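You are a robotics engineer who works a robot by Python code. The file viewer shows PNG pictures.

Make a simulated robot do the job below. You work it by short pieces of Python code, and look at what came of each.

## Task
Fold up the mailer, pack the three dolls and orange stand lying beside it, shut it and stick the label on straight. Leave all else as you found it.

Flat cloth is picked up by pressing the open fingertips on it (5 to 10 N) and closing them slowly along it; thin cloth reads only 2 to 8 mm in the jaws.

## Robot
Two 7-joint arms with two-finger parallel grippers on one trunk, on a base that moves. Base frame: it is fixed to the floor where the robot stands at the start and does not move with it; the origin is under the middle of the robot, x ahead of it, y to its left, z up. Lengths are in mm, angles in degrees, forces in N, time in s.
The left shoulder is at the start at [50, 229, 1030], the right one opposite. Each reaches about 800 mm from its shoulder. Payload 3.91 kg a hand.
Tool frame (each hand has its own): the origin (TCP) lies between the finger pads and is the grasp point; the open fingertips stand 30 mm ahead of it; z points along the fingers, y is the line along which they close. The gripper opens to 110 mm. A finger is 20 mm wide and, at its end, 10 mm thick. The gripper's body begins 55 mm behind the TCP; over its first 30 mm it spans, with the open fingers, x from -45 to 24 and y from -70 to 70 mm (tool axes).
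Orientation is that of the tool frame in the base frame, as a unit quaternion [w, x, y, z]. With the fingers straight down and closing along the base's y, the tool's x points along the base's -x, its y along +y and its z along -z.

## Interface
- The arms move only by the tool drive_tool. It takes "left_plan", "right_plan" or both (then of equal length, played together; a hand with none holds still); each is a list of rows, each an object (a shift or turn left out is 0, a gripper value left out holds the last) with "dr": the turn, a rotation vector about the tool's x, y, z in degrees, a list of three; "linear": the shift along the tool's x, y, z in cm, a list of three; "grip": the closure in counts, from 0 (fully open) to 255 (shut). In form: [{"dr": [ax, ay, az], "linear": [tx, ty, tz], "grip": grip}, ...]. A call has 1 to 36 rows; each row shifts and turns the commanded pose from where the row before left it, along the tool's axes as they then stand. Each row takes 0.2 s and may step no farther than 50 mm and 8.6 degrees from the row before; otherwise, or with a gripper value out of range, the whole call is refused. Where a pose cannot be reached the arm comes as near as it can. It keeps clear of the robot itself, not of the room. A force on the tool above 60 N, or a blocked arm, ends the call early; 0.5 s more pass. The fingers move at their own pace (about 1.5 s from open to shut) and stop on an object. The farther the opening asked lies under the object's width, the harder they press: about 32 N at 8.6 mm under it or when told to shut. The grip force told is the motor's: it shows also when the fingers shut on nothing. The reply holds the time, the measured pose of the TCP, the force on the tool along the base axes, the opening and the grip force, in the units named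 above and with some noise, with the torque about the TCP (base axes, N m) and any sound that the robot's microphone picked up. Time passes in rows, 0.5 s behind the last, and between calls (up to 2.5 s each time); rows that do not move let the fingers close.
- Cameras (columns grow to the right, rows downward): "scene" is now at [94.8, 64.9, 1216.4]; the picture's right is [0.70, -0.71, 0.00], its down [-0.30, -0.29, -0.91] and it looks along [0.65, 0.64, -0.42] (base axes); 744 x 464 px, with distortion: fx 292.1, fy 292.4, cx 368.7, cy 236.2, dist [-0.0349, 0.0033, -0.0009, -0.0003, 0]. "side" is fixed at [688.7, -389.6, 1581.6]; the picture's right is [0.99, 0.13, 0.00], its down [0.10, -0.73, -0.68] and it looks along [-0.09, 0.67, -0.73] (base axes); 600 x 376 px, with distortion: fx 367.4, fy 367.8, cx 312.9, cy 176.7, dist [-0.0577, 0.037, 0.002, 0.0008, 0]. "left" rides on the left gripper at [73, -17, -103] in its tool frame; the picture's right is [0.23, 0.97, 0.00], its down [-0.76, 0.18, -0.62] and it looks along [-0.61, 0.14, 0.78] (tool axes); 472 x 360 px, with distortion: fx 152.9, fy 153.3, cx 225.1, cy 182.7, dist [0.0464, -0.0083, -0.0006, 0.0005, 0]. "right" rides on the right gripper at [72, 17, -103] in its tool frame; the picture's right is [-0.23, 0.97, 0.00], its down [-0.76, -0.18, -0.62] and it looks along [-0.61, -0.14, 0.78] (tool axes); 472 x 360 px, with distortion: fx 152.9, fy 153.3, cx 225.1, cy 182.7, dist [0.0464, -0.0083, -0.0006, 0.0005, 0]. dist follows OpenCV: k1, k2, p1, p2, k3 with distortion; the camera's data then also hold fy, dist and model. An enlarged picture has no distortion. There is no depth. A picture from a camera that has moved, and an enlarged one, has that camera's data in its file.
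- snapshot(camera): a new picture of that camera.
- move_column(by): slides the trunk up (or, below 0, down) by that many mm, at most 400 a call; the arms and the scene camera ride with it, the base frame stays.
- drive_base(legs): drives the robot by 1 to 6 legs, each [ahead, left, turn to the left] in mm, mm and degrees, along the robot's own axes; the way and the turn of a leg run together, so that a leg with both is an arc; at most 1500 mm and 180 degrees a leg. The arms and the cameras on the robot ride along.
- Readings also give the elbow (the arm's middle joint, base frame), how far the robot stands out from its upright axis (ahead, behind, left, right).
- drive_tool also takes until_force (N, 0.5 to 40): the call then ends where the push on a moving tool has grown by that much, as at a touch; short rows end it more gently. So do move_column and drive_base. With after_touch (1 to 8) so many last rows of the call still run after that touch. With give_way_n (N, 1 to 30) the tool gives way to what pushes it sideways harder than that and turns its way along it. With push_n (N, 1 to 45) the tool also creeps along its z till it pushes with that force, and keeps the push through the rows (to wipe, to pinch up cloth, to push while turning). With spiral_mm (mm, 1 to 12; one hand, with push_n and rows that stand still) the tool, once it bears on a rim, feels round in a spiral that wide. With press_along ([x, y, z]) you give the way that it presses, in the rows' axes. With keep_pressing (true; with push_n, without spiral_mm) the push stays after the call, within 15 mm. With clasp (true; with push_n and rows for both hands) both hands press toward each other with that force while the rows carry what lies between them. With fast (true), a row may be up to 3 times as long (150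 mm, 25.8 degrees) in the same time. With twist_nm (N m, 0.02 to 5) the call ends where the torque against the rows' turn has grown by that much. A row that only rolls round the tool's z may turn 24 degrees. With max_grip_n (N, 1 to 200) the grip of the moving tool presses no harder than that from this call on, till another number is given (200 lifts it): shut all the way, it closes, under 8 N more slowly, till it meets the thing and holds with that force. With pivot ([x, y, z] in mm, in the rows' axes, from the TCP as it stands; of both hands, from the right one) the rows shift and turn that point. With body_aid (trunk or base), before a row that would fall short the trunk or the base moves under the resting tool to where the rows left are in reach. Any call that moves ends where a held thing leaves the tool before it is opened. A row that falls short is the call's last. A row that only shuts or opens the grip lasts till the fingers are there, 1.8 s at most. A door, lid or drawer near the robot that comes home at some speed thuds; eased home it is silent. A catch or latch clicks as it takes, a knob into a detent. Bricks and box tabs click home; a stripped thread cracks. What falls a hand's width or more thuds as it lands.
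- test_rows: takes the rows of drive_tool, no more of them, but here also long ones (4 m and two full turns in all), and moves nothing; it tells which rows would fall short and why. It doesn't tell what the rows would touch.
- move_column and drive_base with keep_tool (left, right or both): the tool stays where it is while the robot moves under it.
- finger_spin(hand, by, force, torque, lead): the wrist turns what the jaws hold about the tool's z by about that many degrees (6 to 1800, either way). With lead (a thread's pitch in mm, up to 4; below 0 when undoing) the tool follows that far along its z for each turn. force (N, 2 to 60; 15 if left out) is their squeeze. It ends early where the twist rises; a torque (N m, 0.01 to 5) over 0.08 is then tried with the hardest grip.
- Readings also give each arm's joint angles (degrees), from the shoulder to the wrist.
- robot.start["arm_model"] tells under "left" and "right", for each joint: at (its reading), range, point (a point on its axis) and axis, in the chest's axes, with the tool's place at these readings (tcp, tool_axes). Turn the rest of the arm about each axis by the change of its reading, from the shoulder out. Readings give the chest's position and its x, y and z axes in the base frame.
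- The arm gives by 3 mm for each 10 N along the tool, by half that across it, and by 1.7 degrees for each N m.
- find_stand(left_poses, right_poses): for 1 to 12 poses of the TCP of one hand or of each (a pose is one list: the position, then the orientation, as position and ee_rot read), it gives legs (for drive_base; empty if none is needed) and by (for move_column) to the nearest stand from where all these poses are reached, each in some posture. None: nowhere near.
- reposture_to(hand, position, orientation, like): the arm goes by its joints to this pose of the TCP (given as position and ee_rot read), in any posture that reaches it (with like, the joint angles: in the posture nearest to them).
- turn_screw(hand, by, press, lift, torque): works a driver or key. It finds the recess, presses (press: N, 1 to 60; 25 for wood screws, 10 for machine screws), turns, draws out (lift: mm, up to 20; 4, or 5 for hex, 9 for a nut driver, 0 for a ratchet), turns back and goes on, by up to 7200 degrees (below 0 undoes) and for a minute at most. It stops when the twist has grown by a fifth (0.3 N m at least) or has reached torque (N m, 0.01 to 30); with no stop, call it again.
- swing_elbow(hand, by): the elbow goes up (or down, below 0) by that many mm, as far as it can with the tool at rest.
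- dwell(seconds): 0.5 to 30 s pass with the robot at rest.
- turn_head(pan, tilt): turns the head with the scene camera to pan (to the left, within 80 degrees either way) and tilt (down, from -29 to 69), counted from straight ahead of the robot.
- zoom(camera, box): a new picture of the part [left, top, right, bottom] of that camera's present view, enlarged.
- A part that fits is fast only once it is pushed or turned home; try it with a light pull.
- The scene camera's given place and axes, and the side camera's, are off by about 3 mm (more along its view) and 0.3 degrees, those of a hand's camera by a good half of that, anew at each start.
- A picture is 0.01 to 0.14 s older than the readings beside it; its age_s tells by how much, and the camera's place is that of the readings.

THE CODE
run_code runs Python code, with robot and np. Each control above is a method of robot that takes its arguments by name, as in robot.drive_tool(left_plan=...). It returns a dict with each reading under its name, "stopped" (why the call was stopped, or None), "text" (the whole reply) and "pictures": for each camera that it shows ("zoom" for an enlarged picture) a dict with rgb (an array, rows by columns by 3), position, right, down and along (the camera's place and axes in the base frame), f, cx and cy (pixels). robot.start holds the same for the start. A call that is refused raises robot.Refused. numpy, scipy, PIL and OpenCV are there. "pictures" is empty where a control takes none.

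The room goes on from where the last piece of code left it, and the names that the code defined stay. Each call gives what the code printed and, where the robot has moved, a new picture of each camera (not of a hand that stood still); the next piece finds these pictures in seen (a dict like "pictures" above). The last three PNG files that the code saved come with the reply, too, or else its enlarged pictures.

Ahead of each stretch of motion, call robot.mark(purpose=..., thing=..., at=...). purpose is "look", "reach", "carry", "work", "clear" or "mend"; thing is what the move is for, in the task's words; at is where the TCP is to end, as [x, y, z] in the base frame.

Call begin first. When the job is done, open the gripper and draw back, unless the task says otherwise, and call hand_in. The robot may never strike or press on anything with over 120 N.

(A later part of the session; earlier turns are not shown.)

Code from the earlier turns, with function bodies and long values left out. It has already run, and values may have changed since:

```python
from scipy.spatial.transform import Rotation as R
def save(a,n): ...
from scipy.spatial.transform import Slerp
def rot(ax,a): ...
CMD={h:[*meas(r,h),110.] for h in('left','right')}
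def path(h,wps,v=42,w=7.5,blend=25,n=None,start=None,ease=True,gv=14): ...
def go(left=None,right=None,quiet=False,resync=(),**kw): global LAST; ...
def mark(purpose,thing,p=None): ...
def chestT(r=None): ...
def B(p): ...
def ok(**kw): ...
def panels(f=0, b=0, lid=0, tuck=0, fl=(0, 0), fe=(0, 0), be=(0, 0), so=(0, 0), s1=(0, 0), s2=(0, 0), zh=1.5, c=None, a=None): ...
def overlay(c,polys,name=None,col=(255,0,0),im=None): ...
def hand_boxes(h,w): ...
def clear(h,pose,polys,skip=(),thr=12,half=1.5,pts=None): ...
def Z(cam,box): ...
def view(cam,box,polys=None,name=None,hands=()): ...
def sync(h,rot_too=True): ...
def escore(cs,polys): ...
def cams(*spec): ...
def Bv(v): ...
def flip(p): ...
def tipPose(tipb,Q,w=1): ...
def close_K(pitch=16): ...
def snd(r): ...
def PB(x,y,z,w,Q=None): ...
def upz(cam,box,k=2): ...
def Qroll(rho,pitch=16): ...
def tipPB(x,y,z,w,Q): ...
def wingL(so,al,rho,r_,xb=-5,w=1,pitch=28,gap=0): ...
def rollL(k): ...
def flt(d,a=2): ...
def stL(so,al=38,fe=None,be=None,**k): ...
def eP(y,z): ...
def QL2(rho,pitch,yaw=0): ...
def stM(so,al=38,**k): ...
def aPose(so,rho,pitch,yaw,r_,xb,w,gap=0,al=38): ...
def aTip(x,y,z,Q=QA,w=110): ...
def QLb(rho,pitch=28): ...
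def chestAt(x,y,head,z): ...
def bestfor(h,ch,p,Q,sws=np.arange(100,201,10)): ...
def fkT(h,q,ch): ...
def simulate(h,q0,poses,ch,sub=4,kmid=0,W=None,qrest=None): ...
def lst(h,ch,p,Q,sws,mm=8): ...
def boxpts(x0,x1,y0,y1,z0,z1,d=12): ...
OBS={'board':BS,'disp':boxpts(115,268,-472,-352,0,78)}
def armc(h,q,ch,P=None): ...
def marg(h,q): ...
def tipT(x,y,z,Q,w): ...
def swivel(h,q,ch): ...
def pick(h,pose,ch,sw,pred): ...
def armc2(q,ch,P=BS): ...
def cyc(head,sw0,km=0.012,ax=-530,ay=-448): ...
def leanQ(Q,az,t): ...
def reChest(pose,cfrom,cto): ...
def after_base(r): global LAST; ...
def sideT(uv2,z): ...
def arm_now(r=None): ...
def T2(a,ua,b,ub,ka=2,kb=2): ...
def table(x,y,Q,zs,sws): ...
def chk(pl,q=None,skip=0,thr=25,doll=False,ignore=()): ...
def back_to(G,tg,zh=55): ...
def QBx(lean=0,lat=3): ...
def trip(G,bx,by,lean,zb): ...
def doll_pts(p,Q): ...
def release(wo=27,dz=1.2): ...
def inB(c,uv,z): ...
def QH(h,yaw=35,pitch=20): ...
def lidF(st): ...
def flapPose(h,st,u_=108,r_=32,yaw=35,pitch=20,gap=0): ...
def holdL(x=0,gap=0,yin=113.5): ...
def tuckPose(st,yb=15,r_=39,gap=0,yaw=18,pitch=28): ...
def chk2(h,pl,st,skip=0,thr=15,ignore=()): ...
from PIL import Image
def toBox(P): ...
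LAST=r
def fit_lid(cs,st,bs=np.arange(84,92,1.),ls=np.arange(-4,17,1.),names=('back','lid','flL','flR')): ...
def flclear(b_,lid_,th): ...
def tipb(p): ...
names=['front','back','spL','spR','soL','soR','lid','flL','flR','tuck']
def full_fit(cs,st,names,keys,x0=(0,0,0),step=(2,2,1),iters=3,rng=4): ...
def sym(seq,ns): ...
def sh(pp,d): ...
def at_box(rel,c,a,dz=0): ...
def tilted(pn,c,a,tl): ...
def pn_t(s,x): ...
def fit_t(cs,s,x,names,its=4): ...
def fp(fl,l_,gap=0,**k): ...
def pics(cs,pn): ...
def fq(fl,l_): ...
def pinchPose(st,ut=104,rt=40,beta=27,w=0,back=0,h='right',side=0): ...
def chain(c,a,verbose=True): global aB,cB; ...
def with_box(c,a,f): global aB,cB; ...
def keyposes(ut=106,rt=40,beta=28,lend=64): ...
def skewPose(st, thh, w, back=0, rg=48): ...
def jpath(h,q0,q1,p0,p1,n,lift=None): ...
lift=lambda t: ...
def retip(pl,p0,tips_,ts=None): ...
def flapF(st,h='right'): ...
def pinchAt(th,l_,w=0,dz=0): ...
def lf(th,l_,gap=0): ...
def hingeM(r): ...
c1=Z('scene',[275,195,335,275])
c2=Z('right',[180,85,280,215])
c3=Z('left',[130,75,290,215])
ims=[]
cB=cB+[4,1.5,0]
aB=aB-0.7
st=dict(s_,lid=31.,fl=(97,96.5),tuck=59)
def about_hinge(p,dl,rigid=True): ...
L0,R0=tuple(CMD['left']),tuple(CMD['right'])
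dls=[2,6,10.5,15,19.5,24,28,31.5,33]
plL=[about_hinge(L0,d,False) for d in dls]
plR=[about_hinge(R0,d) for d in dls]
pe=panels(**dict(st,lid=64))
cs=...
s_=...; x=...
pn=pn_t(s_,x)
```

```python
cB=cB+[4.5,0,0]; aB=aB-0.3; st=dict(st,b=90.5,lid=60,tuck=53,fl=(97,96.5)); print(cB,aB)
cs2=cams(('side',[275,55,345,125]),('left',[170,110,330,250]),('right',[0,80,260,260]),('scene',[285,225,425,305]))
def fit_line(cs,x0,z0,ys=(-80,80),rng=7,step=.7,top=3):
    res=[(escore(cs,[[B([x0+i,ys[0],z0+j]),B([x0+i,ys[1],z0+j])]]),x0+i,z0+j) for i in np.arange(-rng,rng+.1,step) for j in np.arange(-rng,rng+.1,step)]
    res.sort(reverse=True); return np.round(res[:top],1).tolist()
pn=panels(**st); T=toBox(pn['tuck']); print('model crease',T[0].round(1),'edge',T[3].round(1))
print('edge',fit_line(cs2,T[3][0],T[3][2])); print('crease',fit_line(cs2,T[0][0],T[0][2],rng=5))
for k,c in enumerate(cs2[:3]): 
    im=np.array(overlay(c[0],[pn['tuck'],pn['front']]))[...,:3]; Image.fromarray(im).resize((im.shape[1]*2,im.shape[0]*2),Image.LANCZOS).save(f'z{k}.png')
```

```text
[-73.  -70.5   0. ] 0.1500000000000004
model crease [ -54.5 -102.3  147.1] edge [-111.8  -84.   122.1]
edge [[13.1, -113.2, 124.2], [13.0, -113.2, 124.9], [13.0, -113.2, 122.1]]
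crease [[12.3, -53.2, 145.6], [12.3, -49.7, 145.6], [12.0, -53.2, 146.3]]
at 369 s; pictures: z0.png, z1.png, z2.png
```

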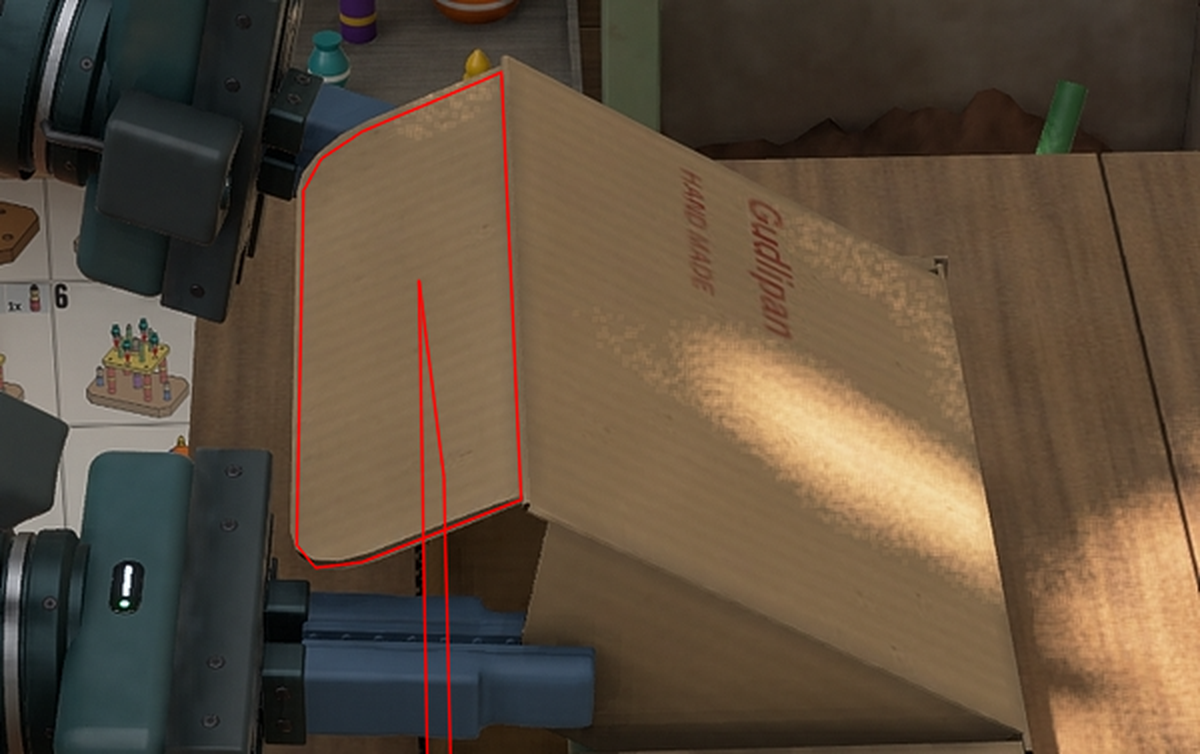

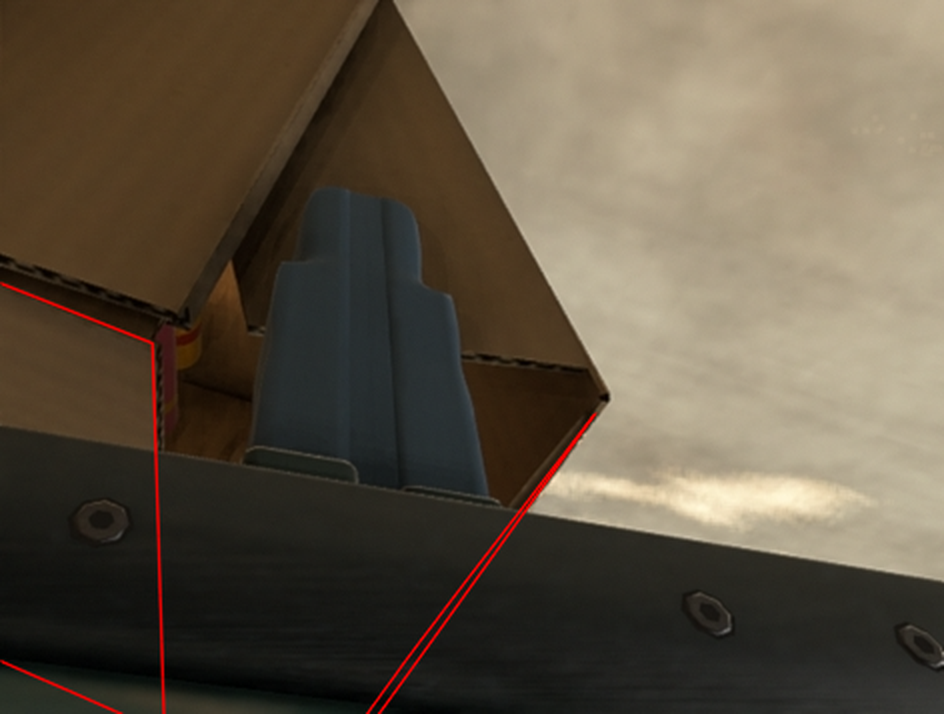

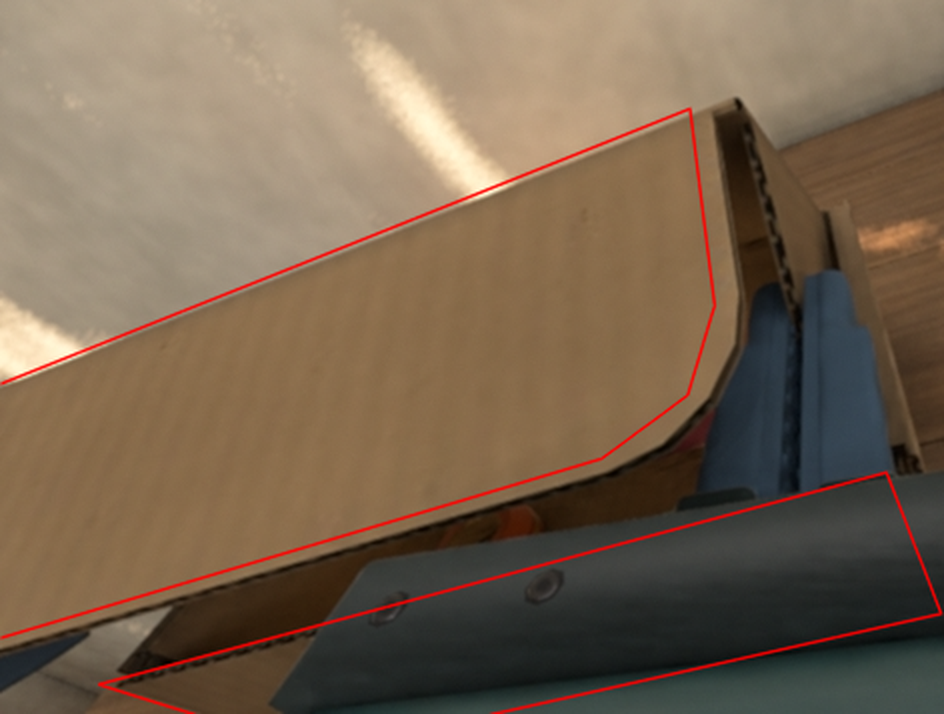

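```python
st.update(tuck=54)
def vState(al,th,b_=90.5): return dict(st,b=b_,lid=180-b_-al,tuck=th,fl=(90,90))
def vPose(al,th,e,s=23,yb=25,gap=0,wadd=0,b_=90.5,yaw=0,w=None):
    P=toBox(panels(**vState(al,th,b_))['lid']); C=P[1][[0,2]]; a,t,e_=np.radians([al,th-al,e])
    P1=C+s*np.array([np.cos(a),-np.sin(a)])+1.5*np.array([np.sin(a),np.cos(a)])
    j=np.array([-np.sin(e_),-np.cos(e_)]); f=np.array([np.cos(e_),-np.sin(e_)]); d=np.array([-np.cos(t),-np.sin(t)]); no=np.array([-np.sin(t),np.cos(t)])
    w_,r_=np.linalg.solve(np.array([j,-d]).T,C+1.5*no-P1)
    w_=w_+wadd if w is None else w; M=P1+j*w_/2-f*gap; Q=QH('left',yaw,e)
    vPose.info=(round(w_,1),round(r_,1),(C+63.5*d).round(1).tolist())
    return tipPB(M[0],yb,M[1],w_,Q)
VS=[(29.5,54,86),(29.5,66,77),(29.3,80,67),(29,94,58),(28,104,52),(26.5,108,50),(23,106,52),(19.5,103,54)]
for a in VS:
    p=vPose(*a); print(a,vPose.info,tipb(p),{k:v for k,v in clear('left',p,panels(**vState(*a[:2])),thr=8).items()})
V0=vPose(*VS[0],gap=1)
sync('left',False); CMD['left'][2]=1.; QL=CMD['left'][1]
wp=[(CMD['left'][0]+Bv([-2,14,3]),QL,1),tipPB(-48,140,135,10,QH('left',12,28)),tipPB(-58,95,190,32,QH('left',6,58)),vPose(*VS[0],gap=24),V0]
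plL=path('left',wp,v=30,w=7,blend=25)
chk2('left',plL,dict(st,fl=(90,96)),skip=2,thr=12)
rest=path('left',[vPose(*a) for a in VS[1:]]+[vPose(0,90,56,w=62)],start=V0,blend=2)
qs=simulate('left',LAST['left_joint angles'],plL+rest,chestT(),sub=2,kmid=.012); print([round(marg('left',q)) for q in qs],qs[len(plL)-1].round(),qs[-1].round())
def hand_pts(h,p,step=8):
    o=[]
    for b,(lo,hi) in hand_boxes(h,p[2]).items():
        g=np.stack(np.meshgrid(*[np.linspace(l,u_,max(2,int((u_-l)/step)+1)) for l,u_ in zip(lo,hi)]),-1).reshape(-1,3); o.append(g@p[1].T+p[0])
    return np.concatenate(o)
RP={'R':hand_pts('right',CMD['right'])}
print('hand-hand',min(min(clear('left',p,{},thr=99,pts=RP).values(),default=99) for p in plL))
```

```text
(29.5, 54, 86) (np.float64(54.9), np.float64(36.7), [-112.3, 120.7]) [-61.1  25.  135.1] {'f+:lid': 0.3, 'f-:tuck': 0.8}
(29.5, 66, 77) (np.float64(54.9), np.float64(39.6), [-105.6, 109.3]) [-60.5  25.  130.9] {'f+:lid': 0.3, 'f-:tuck': 0.0}
(29.3, 80, 67) (np.float64(51.4), np.float64(40.0), [-95.0, 97.5]) [-57.6  25.  126.6] {'f+:lid': 0.3, 'f-:tuck': 0.0}
(29, 94, 58) (np.float64(45.1), np.float64(37.9), [-82.0, 88.4]) [-53.4  25.  124.2] {'f+:lid': 0.3, 'f-:tuck': 0.9}
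(28, 104, 52) (np.float64(39.3), np.float64(35.1), [-71.8, 82.0]) [-50.9  25.  122.1] {'f+:lid': 0.3, 'f-:tuck': 0.0}
(26.5, 108, 50) (np.float64(36.0), np.float64(32.6), [-67.6, 77.4]) [-50.7  25.  119.7] {'f+:lid': 0.3, 'f-:tuck': 1.2}
(23, 106, 52) (np.float64(34.0), np.float64(28.9), [-69.7, 68.9]) [-53.6  25.  113.9] {'f+:lid': 0.3, 'f-:tuck': 0.3}
(19.5, 103, 54) (np.float64(32.9), np.float64(25.9), [-72.5, 60.3]) [-56.4  25.  107.5] {'f+:lid': 0.3, 'f-:tuck': 0.3}
left 13 margin 0 [  52.   17.  -57.  103.   52. -113.  -20.] {'f-:lid': (6.1, 4), 'f-:tuck': (1.3, 12), 'f-:flL': (11.4, 4), 'f+:lid': (1.3, 12)}
[22, 15, 10, 7, 6, 7, 10, 9, 5, 2, 0, 0, 2, 4, 6, 8, 11, 13, 14, 16, 18, 19] [  52.   17.  -57.  103.   52. -113.  -20.] [ 41.  24. -78. 117.  12. -96.  -8.]
hand-hand 50.9
at 369 s; pictures: none, as the robot has not moved
```

```python
_vPose0=vPose
def vP(al,th,e,tilt=22,**k):
    p,Q,w=_vPose0(al,th,e,**k); tip=p+30*Q[:,2]; Q2=Q@rot('y',-tilt)
    tip2=tip-8.5*Q2[:,0]+8.5*Q[:,0]
    return (tip2-30*Q2[:,2],Q2,w)
t=vP(*VS[0]); print(t[1][:,2].round(2),tipb(t))
for a in VS:
    p=vP(*a); print(a,tipb(p),{k:v for k,v in clear('left',p,panels(**vState(*a[:2])),thr=8).items()})
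V0=vP(*VS[0],gap=0.5)
def slerpQ(A,B_,t): return Slerp([0,1],R.from_matrix([A,B_]))(t).as_matrix()
wp=[(CMD['left'][0]+Bv([-2,16,3]),QL,1),tipPB(-48,148,140,8,slerpQ(QL,V0[1],.22)),tipPB(-58,105,192,30,slerpQ(QL,V0[1],.6)),vP(*VS[0],gap=22),V0]
plL=path('left',wp,v=30,w=7,blend=25)
chk2('left',plL,dict(st,fl=(90,96)),skip=2,thr=12)
rest=path('left',[vP(*a) for a in VS[1:]]+[vP(0,90,56,w=62)],start=V0,blend=2)
qs=simulate('left',LAST['left_joint angles'],plL+rest,chestT(),sub=2,kmid=.012); mg=[round(marg('left',q)) for q in qs]; print(mg,qs[len(plL)-1].round(),qs[-1].round())
print('hand-hand',min(min(clear('left',p,{},thr=99,pts=RP).values(),default=99) for p in plL))
cl=[min(clear('left',p,panels(**dict(st,fl=(90,96))),thr=40).values(),default=40) for p in plL]; print(cl)
if min(mg)>=6 and min(cl[2:-2])>8 and ok(left=plL):
    mark('reach','mailer lid',V0[0])
    r=go(left=plL+[plL[-1]]*3); snd(r); print('hinge moment',hingeM(r))
    pn=panels(**st)
    view('side',[265,40,365,150],[pn[k] for k in('lid','tuck','front')],'s1.png',hands=('left',))
    view('left',[90,40,380,260],[pn[k] for k in('lid','tuck','front')],'l1.png')
```

```text
[ 0.07 -0.37 -0.92] [-61.4  25.6 138.3]
(29.5, 54, 86) [-61.4  25.6 138.3] {'f+:lid': 0.4, 'f-:tuck': 0.9}
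(29.5, 66, 77) [-61.2  25.6 134. ] {'f+:lid': 0.4, 'f-:tuck': 0.2}
(29.3, 80, 67) [-58.9  25.6 129.6] {'f+:lid': 0.4, 'f-:tuck': 0.2}
(29, 94, 58) [-55.1  25.6 126.9] {'f+:lid': 0.4, 'f-:tuck': 1.0}
(28, 104, 52) [-52.8  25.6 124.6] {'f+:lid': 0.4, 'f-:tuck': 0.2}
(26.5, 108, 50) [-52.7  25.6 122.1] {'f+:lid': 0.4, 'f-:tuck': 1.3}
(23, 106, 52) [-55.6  25.6 116.4] {'f+:lid': 0.4, 'f-:tuck': 0.5}
(19.5, 103, 54) [-58.3  25.6 110.1] {'f+:lid': 0.4, 'f-:tuck': 0.3}
left 13 margin 5 [ 54.  34. -62. 111.  69. -83. -22.] {'f+:lid': (0.9, 12), 'f-:tuck': (1.1, 12)}
[22, 16, 10, 6, 5, 5, 7, 11, 16, 21, 27, 30, 32, 31, 26, 22, 20, 17, 17, 19, 20, 21] [ 54.  34. -62. 111.  69. -83. -22.] [ 36.  40. -73. 123.  17. -65. -13.]
hand-hand 49.5
[6.9, 16.5, 23.5, 22.2, 15.4, 18.9, 27.1, 29.1, 27.7, 24.0, 21.4, 12.5, 0.9]
at 369 s; pictures: none, as the robot has not moved
```

```python
wp=[(CMD['left'][0]+Bv([2,16,2]),QL,1),tipPB(-24,152,135,8,slerpQ(QL,V0[1],.25)),tipPB(-38,108,192,30,slerpQ(QL,V0[1],.64)),vP(*VS[0],gap=22),V0]
plL=path('left',wp,v=30,w=7,blend=25)
qs=simulate('left',LAST['left_joint angles'],plL,chestT(),sub=2,kmid=.012); mg=[round(marg('left',q)) for q in qs]; print(mg)
cl=[min(clear('left',p,panels(**dict(st,fl=(90,96))),thr=40).values(),default=40) for p in plL]; print(cl)
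if min(mg)>=6 and min(cl[2:-2])>8 and ok(left=plL):
    mark('reach','mailer lid',V0[0])
    r=go(left=plL+[plL[-1]]*3); snd(r)
    pn=panels(**st)
    view('side',[265,40,365,150],[pn[k] for k in('lid','tuck','front')],'s1.png',hands=('left',))
    view('left',[90,40,380,260],[pn[k] for k in('lid','tuck','front')],'l1.png')
    print('hinge moment',hingeM(r))
```

```text
[23, 18, 14, 11, 10, 10, 11, 14, 18, 23, 28, 32, 33]
[6.9, 17.1, 25.6, 27.2, 20.9, 13.2, 18.1, 22.4, 24.0, 21.5, 20.2, 12.6, 0.9]
test 13 rows, step 1 : every row is in reach
t 372.4 stopped: None
 left: p [-137.4  -33.8  166.3] -cmd [-0.9 -0.  -0.3] rot err [-0.1 -0.2  0.2] F [0.4 0.2 0.1] T [-0.02  0.01  0.02] w 54.7 gf 0.1 q [59, 36, -67, 111, 72, -79, -21] elb [-266.  310.  290.]
 right: p [-139.3 -174.1   93.7] -cmd [-0.7 -0.1 -0. ] rot err [-0.   0.8 -0.2] F [-0.2 -1.3  3.1] T [-0.13 -0.25 -0.09] w 2.0 gf 32.6 q [54, 25, -118, 106, -42, -99, -58] elb [-302. -431.  243.]
  | left_mean force: [0.27, -0.31, -0.02]
  | right_mean force: [0.21, -0.53, 3.21]
  | left joints allow a turn about the tool's z of: [150.0, -210.0]
  | stops so far: 1
hinge moment [0.03, 0.206]
at 372 s; pictures: scene, left, side, s1.png, l1.png
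```

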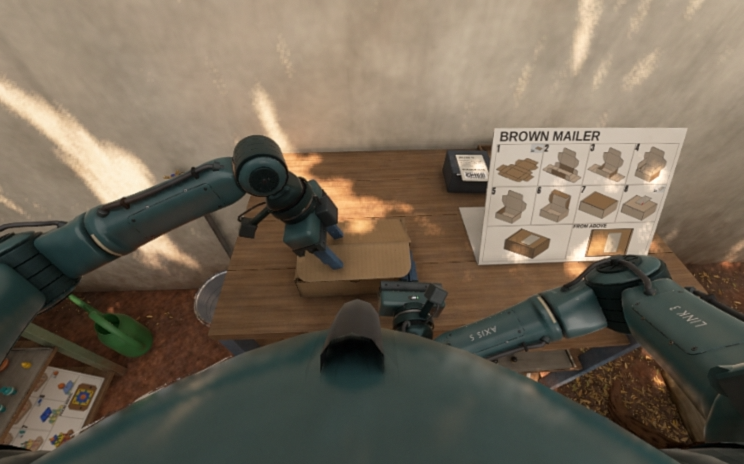

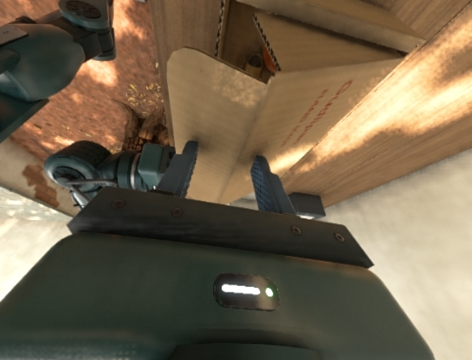

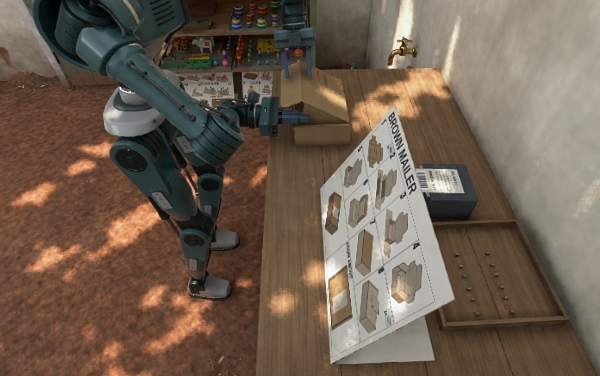

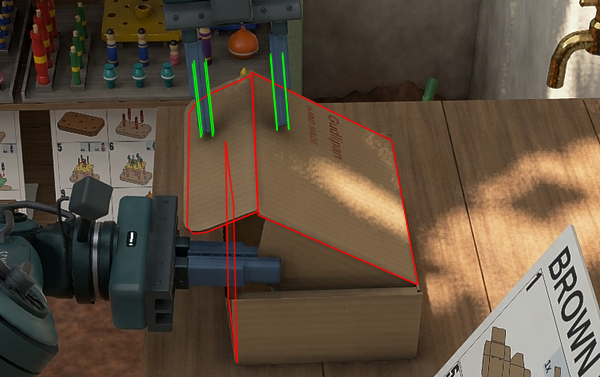

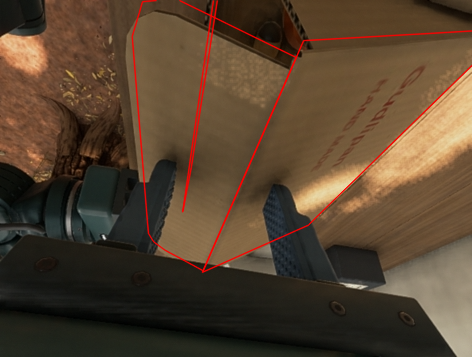

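```python
def QU(h,yaw,pitch):
    Q=QH(h,yaw,pitch); f=Q[:,2]; up=np.array([0,0,1.])-f*f[2]; up/=np.linalg.norm(up); return np.array([up,np.cross(f,up),f]).T
def holdR(x=-42,gap=0,yin=112.5,yaw=22,pitch=25):
    Q=QU('right',yaw,pitch); inw=Q[:,1]*np.sign(Q[:,1]@Bv([0,1,0])); tip=B([x,-yin,73.6])+Q[:,0]*10-inw*10.5
    return (tip-30*Q[:,2]+[0,0,gap],Q,1)
p0,Q0,_=CMD['right']; s90=vState(30,54)
a=(p0,Q0,13); b_=(p0-Q0[:,2]*40+[0,0,1],Q0,13); c=(p0-Q0[:,2]*44+Bv([0,-28,2]),slerpQ(Q0,holdR()[1],.3),6)
plR=[a,a]+path('right',[b_,c,holdR(gap=14),holdR(gap=2)],start=a,v=17,w=6,blend=9,gv=8)
print([tipb(p).round().tolist() for p in plR])
chk2('right',plR,s90,skip=1,thr=12)
LP={'L':hand_pts('left',CMD['left'])}
print('hand-hand',min(min(clear('right',p,{},thr=99,pts=LP).values(),default=99) for p in plR))
for a_ in VS+[(10,96,56),(0,90,56)]:
    print(a_,clear('right',holdR(),{k:v for k,v in panels(**vState(*a_[:2])).items() if k in('lid','tuck','flR')},thr=10,pts={'L':hand_pts('left',vP(*a_))}),end='; ')
```

```text
[[-36.0, -104.0, 92.0], [-36.0, -104.0, 92.0], [-44.0, -104.0, 93.0], [-60.0, -104.0, 94.0], [-75.0, -106.0, 95.0], [-79.0, -118.0, 94.0], [-76.0, -126.0, 93.0], [-65.0, -125.0, 94.0], [-54.0, -123.0, 95.0], [-43.0, -122.0, 96.0], [-34.0, -121.0, 93.0], [-34.0, -121.0, 85.0]]
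right 12 margin 12 [  70.   45. -121.  121.  -26.  -58.  -71.] {'F+:front': (8.5, 1), 'F-:front': (10.6, 1), 'body:tuck': (4.5, 1), 'f+:feR': (7.5, 11), 'F+:feR': (9.4, 1), 'f+:flR': (0.3, 2), 'f-:flR': (1.4, 11), 'F+:flR': (1.8, 1), 'F-:flR': (5.4, 11), 'f+:soR': (3.7, 11), 'F+:soR': (7.5, 1), 'f+:spR': (3.6, 11), 'F+:spR': (7.4, 1), 'f+:inR': (7.9, 1), 'F+:inR': (8.0, 1), 'f+:front': (10.1, 3), 'F-:tuck': (11.3, 4), 'f-:front': (10.7, 5), 'f-:spR': (2.1, 11), 'f-:soR': (2.1, 11), 'f-:inR': (2.5, 11), 'f-:feR': (3.6, 11)}
hand-hand 46.7
(29.5, 54, 86) {'f-:flR': 1.0, 'F-:flR': 5.3}; (29.5, 66, 77) {'f-:flR': 1.0, 'F-:flR': 5.3}; (29.3, 80, 67) {'f-:flR': 1.1, 'F-:flR': 5.3}; (29, 94, 58) {'f-:flR': 1.2, 'F-:flR': 5.3}; (28, 104, 52) {'f-:flR': 1.8, 'F-:flR': 5.3}; (26.5, 108, 50) {'f-:flR': 0.8, 'F-:flR': 5.3}; (23, 106, 52) {'f-:flR': 1.6, 'F-:flR': 5.1}; (19.5, 103, 54) {'f-:flR': 1.0, 'F-:flR': 5.2}; (10, 96, 56) {'f-:lid': 1.0, 'F-:lid': 6.0, 'f-:flR': 0.8, 'F-:flR': 6.0}; (0, 90, 56) {'f-:lid': 3.8, 'f-:flR': 3.7};
at 372 s; pictures: none, as the robot has not moved
```

```python
H=lambda g: holdR(gap=g,yin=113.5)
plR=[a,a]+path('right',[b_,c,H(14),H(1)],start=a,v=17,w=6,blend=9,gv=8)
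Ln=(CMD['left'][0]+[0,0,-1.5],CMD['left'][1],CMD['left'][2])
if ok(right=plR):
    mark('reach','mailer right side wall',H(0)[0])
    r=go(right=plR,left=[Ln]); snd(r)
    if not r['stopped']:
        mark('work','mailer right side wall',H(0)[0])
        r=go(right=[H(1)]*4,push_n=18,press_along=[float(v) for v in H(0)[1].T@[0,0,-1.]],keep_pressing=True); snd(r)
    pn=panels(**s90)
    cs=cams(('side',[265,40,365,150]),('left',[90,0,420,250]),('right',[80,20,420,280]),('scene',[255,190,455,320]),('scene',[275,205,435,315]))
    save(overlay(cs[0][0],[pn[k] for k in('lid','tuck','front','soR')]),'s1.png')
    save(overlay(cs[1][0],[pn[k] for k in('lid','tuck','front','soL','spL')]),'l1.png')
    save(overlay(cs[2][0],[pn[k] for k in('lid','tuck','front','soR','spR')]),'r1.png')
```

```text
test 12 rows, step 1 : every row is in reach
t 375.2 stopped: None
 left: p [-136.9  -34.9  165.6] -cmd [-0.5 -1.1  0.5] rot err [-0.1 -0.2  0.2] F [-0.6  0.3  0.6] T [0.01 0.03 0.02] w 55.0 gf 0.2 q [58, 36, -67, 111, 71, -79, -21] elb [-267.  309.  288.]
 right: p [-132.2 -201.7   94.5] -cmd [-0.2  0.8 -1.8] rot err [-0.1  0.2  0.3] F [ 0.8 -0.3 -0.4] T [ 0.02 -0.05 -0.01] w 0.0 gf 25.3 q [67, 46, -119, 120, -28, -57, -72] elb [-326. -525.  326.]
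  | left joints allow a turn about the tool's z of: [150.0, -210.0]
  | right joints allow a turn about the tool's z of: [360.0, -120.0]
  | stops so far: 1
t 376.2 stopped: None
 left: p [-136.6  -33.   164.8] -cmd [-0.2  0.8 -0.3] rot err [-0.3 -0.3  0.3] F [0.6 0.1 0.7] T [-0.03 -0.06 -0.02] w 55.2 gf 0.9 q [58, 36, -67, 111, 71, -79, -21] elb [-267.  309.  288.]
 right: p [-134.2 -202.7   91.2] -cmd [-2.2 -0.2 -5.1] rot err [-0.2  1.5  0.3] F [-2.  -1.6 16.1] T [ 0.26 -0.26 -0.05] w 0.0 gf 24.6 q [66, 46, -118, 119, -30, -57, -70] elb [-327. -523.  320.]
  | left_mean force: [0.57, 0.25, 1.15]
  | right_mean force: [-1.65, -1.93, 11.69]
  | right joints allow a turn about the tool's z of: [360.0, -120.0]
  | stops so far: 1
at 376 s; pictures: scene, right, side, s1.png, l1.png, r1.png
```

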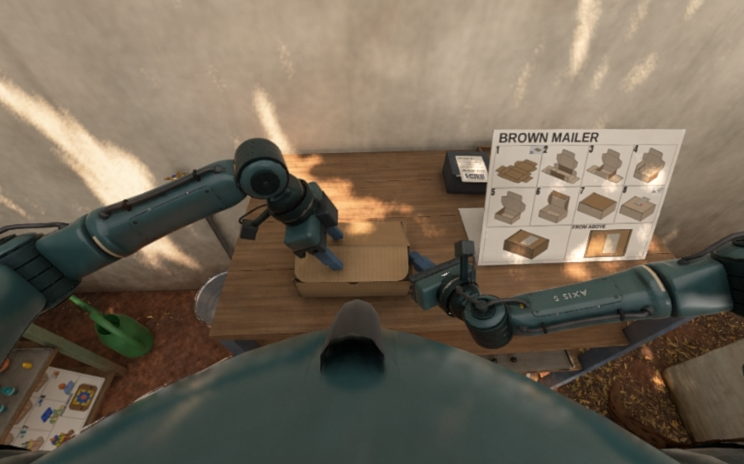

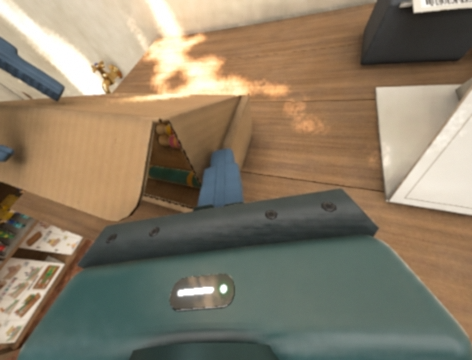

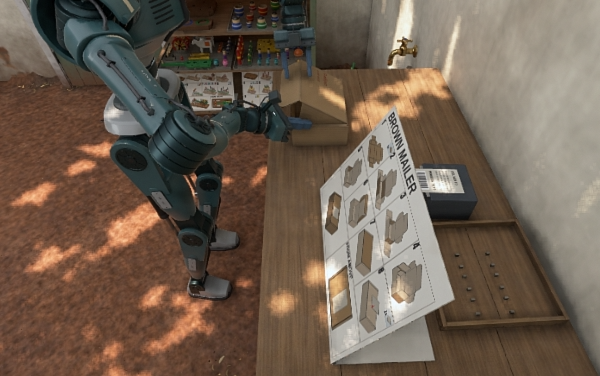

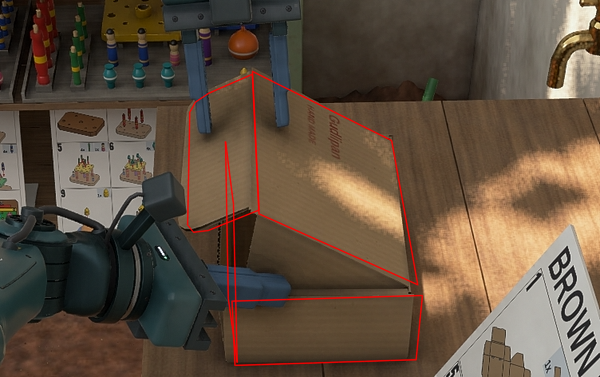

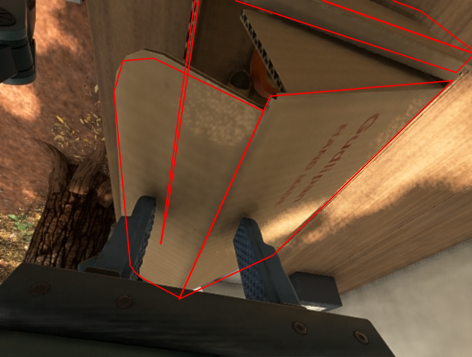

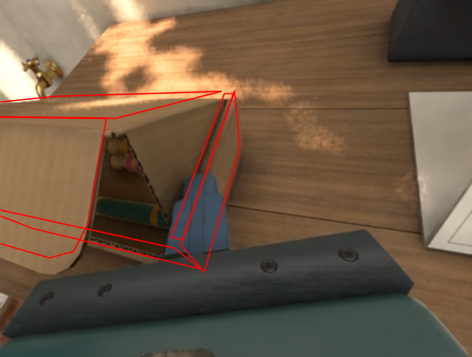

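```python
def full_fit2(cs,st,names,keys,x0,**k): return full_fit(cs,st,names,keys,x0=x0,**k)
cs=cams(('side',[265,40,365,150]),('left',[90,0,420,250]),('right',[0,60,300,260]),('scene',[255,190,455,320]),('scene',[275,205,435,315]))
s_,x=full_fit(cs,dict(s90,tuck=55),['front','soL','soR','spL','spR','lid','tuck','flL','flR'],[('lid',None,.7),('tuck',None,1),('b',None,.7),('f',None,.7)],x0=(-4,1,-1.5),step=(1.5,1,.5),iters=4)
print(s_['f'])
pn=panels(**s_,c=cB+[x[0],x[1],0],a=aB+x[2])
for k,(c,ks) in enumerate(((cs[0][0],('lid','tuck','front','soR')),(cs[1][0],('lid','tuck','front','soL','spL','flL')),(cs[2][0],('lid','tuck','front','soR','spR','flR')))):
    im=np.array(overlay(c,[pn[n] for n in ks]))[...,:3]; Image.fromarray(im).resize((im.shape[1]*2,im.shape[0]*2),Image.LANCZOS).save(f'z{k}.png')
```

```text
386.8 [-4.0, 2, -2.0] {'b': 90.5, 'lid': 59.5, 'tuck': 55.0, 'fl': (90, 90)}
388.3 [-4.0, 2.0, -1.75] {'b': 90.5, 'lid': 59.5, 'tuck': 55.0, 'fl': (90, 90)}
388.3 [-4.0, 2.0, -1.75] {'b': 90.5, 'lid': 59.5, 'tuck': 55.0, 'fl': (90, 90)}
388.3 [-4.0, 2.0, -1.75] {'b': 90.5, 'lid': 59.5, 'tuck': 55.0, 'fl': (90, 90)}
85.3
at 376 s; pictures: z0.png, z1.png, z2.png
```

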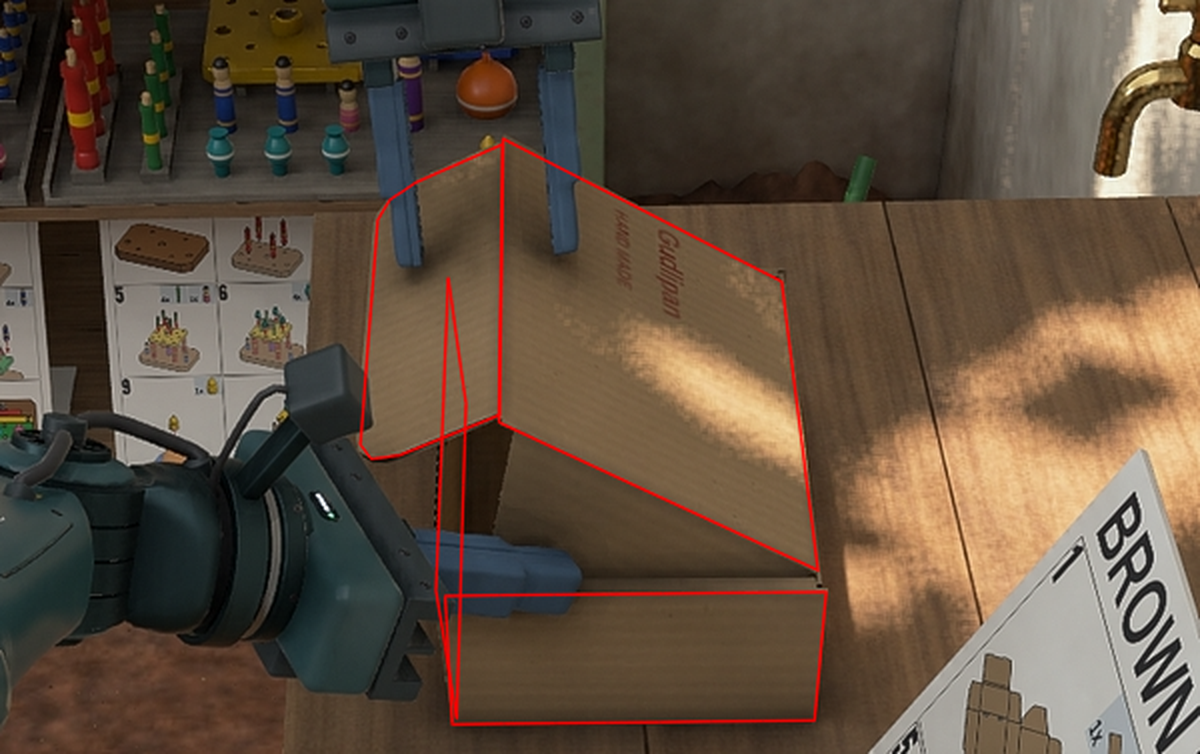

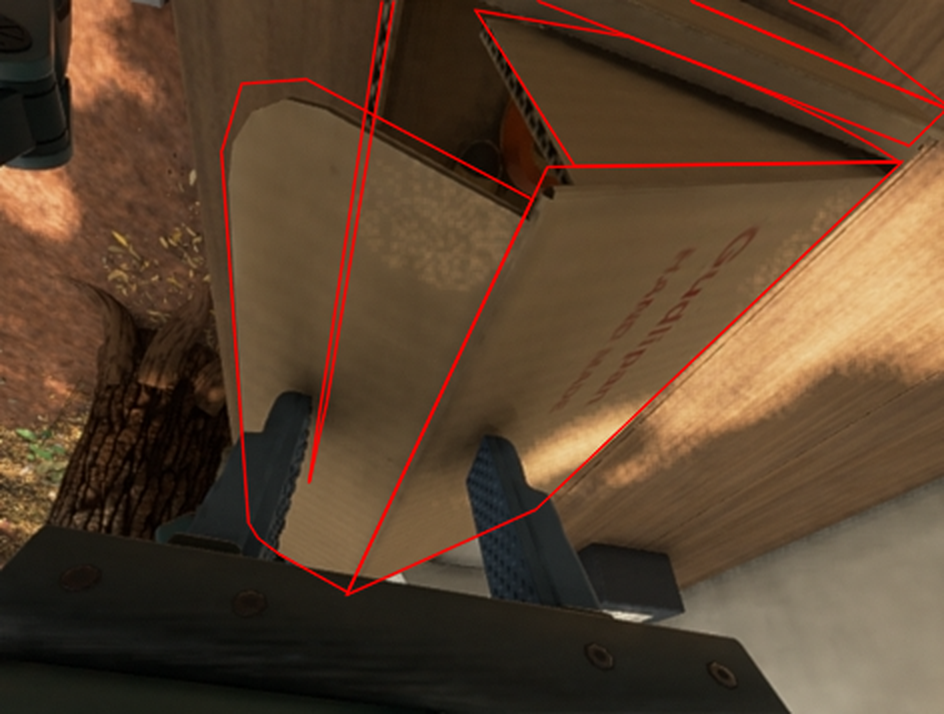

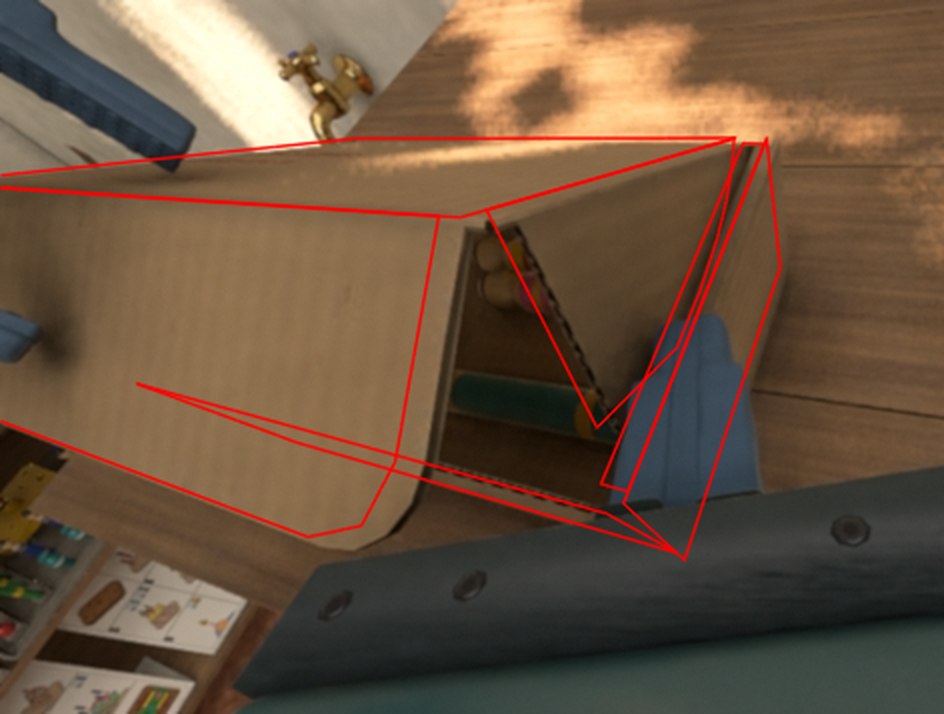

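```python
cB=cB+[x[0],x[1]-4,0]; aB=aB+x[2]; st=dict(s_); print(cB,aB, tipb(CMD['left']))
YB=float(tipb(CMD['left'])[1])-0.6
def vW(al,th,e,w,gap=0,**k):
    _vPose0(al,th,e,s=20,**k); w0=_vPose0.__globals__['vPose'].info[0]; _vPose0(al,th,e,s=30,**k); w1=vPose.info[0]
    s=20+10*(w-w0)/(w1-w0); p=vP(al,th,e,s=s,yb=YB,gap=gap,w=w,**k); vW.info=(round(s,1),)+vPose.info; return p
SEQ=[(29.5,58,82,55),(29.5,64,77,55),(29.5,71,72,51),(29.3,78,67,51),(29.2,85,62,47),(29,92,58,47),(28.6,98,54,43),(28.2,103,52,39),(27.5,107,50,39),(26.8,109,49,39)]
plL=[]
for a_ in SEQ:
    p=vW(*a_,gap=-1.5); plL.append(p); print(a_,vW.info,tipb(p))
if ok(left=plL):
    mark('work','mailer tuck flap',plL[-1][0])
    r=go(left=plL+[plL[-1]]*3); snd(r)
    cs=cams(('side',[265,50,365,150]),('left',[90,0,420,250]),('right',[0,60,300,260]),('scene',[255,190,455,320]),('scene',[275,205,435,315]))
    s_,x=full_fit(cs,vState(26.8,105),['front','soL','soR','lid','tuck'],[('lid',None,.7),('tuck',None,2),('b',None,.7)],x0=(0,2,0),step=(1.5,1,.5),iters=3)
    pn=panels(**s_,c=cB+[x[0],0,0],a=aB+x[2])
    for k,(c,ks) in enumerate(((cs[0][0],('lid','tuck','front','soR')),(cs[1][0],('lid','tuck','front')),(cs[2][0],('lid','tuck','front')))):
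        im=np.concatenate([c['rgb'],np.array(overlay(c,[pn[n] for n in ks]))[...,:3]],1); Image.fromarray(im).resize((int(im.shape[1]*1.5),int(im.shape[0]*1.5)),Image.LANCZOS).save(f'z{k}.png')
```

```text
[-77.  -72.5   0. ] -1.5999999999999996 [-58.2  25.8 137.3]
(29.5, 58, 82, 55) (np.float64(21.9), 55, np.float64(38.7), [-110.3, 116.8]) [-62.2  25.8 135.4]
(29.5, 64, 77, 55) (np.float64(21.5), 55, np.float64(40.4), [-106.8, 111.1]) [-62.2  25.8 133.2]
(29.5, 71, 72, 51) (np.float64(20.4), 51, np.float64(38.7), [-102.1, 105.0]) [-60.8  25.8 132. ]
(29.3, 78, 67, 51) (np.float64(21.4), 51, np.float64(40.0), [-96.7, 98.9]) [-59.5  25.8 129. ]
(29.2, 85, 62, 47) (np.float64(20.6), 47, np.float64(38.2), [-90.6, 93.9]) [-57.7  25.8 128.1]
(29, 92, 58, 47) (np.float64(22.7), 47, np.float64(39.6), [-84.0, 89.4]) [-55.4  25.8 125.2]
(28.6, 98, 54, 43) (np.float64(22.2), 43, np.float64(37.5), [-78.0, 85.6]) [-53.9  25.8 124.5]
(28.2, 103, 52, 39) (np.float64(22.1), 39, np.float64(34.7), [-72.8, 82.8]) [-52.4  25.8 124.3]
(27.5, 107, 50, 39) (np.float64(23.9), 39, np.float64(35.6), [-68.6, 80.1]) [-51.1  25.8 121.5]
(26.8, 109, 49, 39) (np.float64(25.1), 39, np.float64(36.1), [-66.4, 78.0]) [-50.6  25.8 119.4]
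test 10 rows, step 1 : every row is in reach
t 378.9 stopped: None
 left: p [-147.9  -34.1  141.8] -cmd [-3.1 -0.5  1.4] rot err [ 0.2 -0.1  0.1] F [-5.   0.7  3.4] T [ 0.03  0.11 -0.02] w 39.0 gf 0.8 q [46, 42, -76, 128, 19, -67, -12] elb [-316.  334.  257.]
 right: p [-134.1 -202.4   91.1] -cmd [ 0.2  0.4 -0.1] rot err [-0.1  1.6  0.2] F [-1.9 -1.2 17.1] T [ 0.27 -0.3   0.01] w 0.0 gf 25.1 q [66, 45, -118, 118, -30, -57, -71] elb [-327. -523.  320.]
  | left_mean force: [-4.38, -0.13, 3.1]
  | right_mean force: [-1.11, -1.52, 17.6]
  | left joints allow a turn about the tool's z of: [230.0, -190.0]
  | stops so far: 1
325.8 [0.0, 4, -0.5] {'b': 90.5, 'lid': 62.7, 'tuck': 101.0, 'fl': (90, 90)}
330.4 [0.0, 4.0, -0.5] {'b': 90.5, 'lid': 63.050000000000004, 'tuck': 102.0, 'fl': (90, 90)}
334.3 [0.0, 3.5, -0.25] {'b': 90.5, 'lid': 63.050000000000004, 'tuck': 101.0, 'fl': (90, 90)}
at 379 s; pictures: scene, left, side, z0.png, z1.png, z2.png
```

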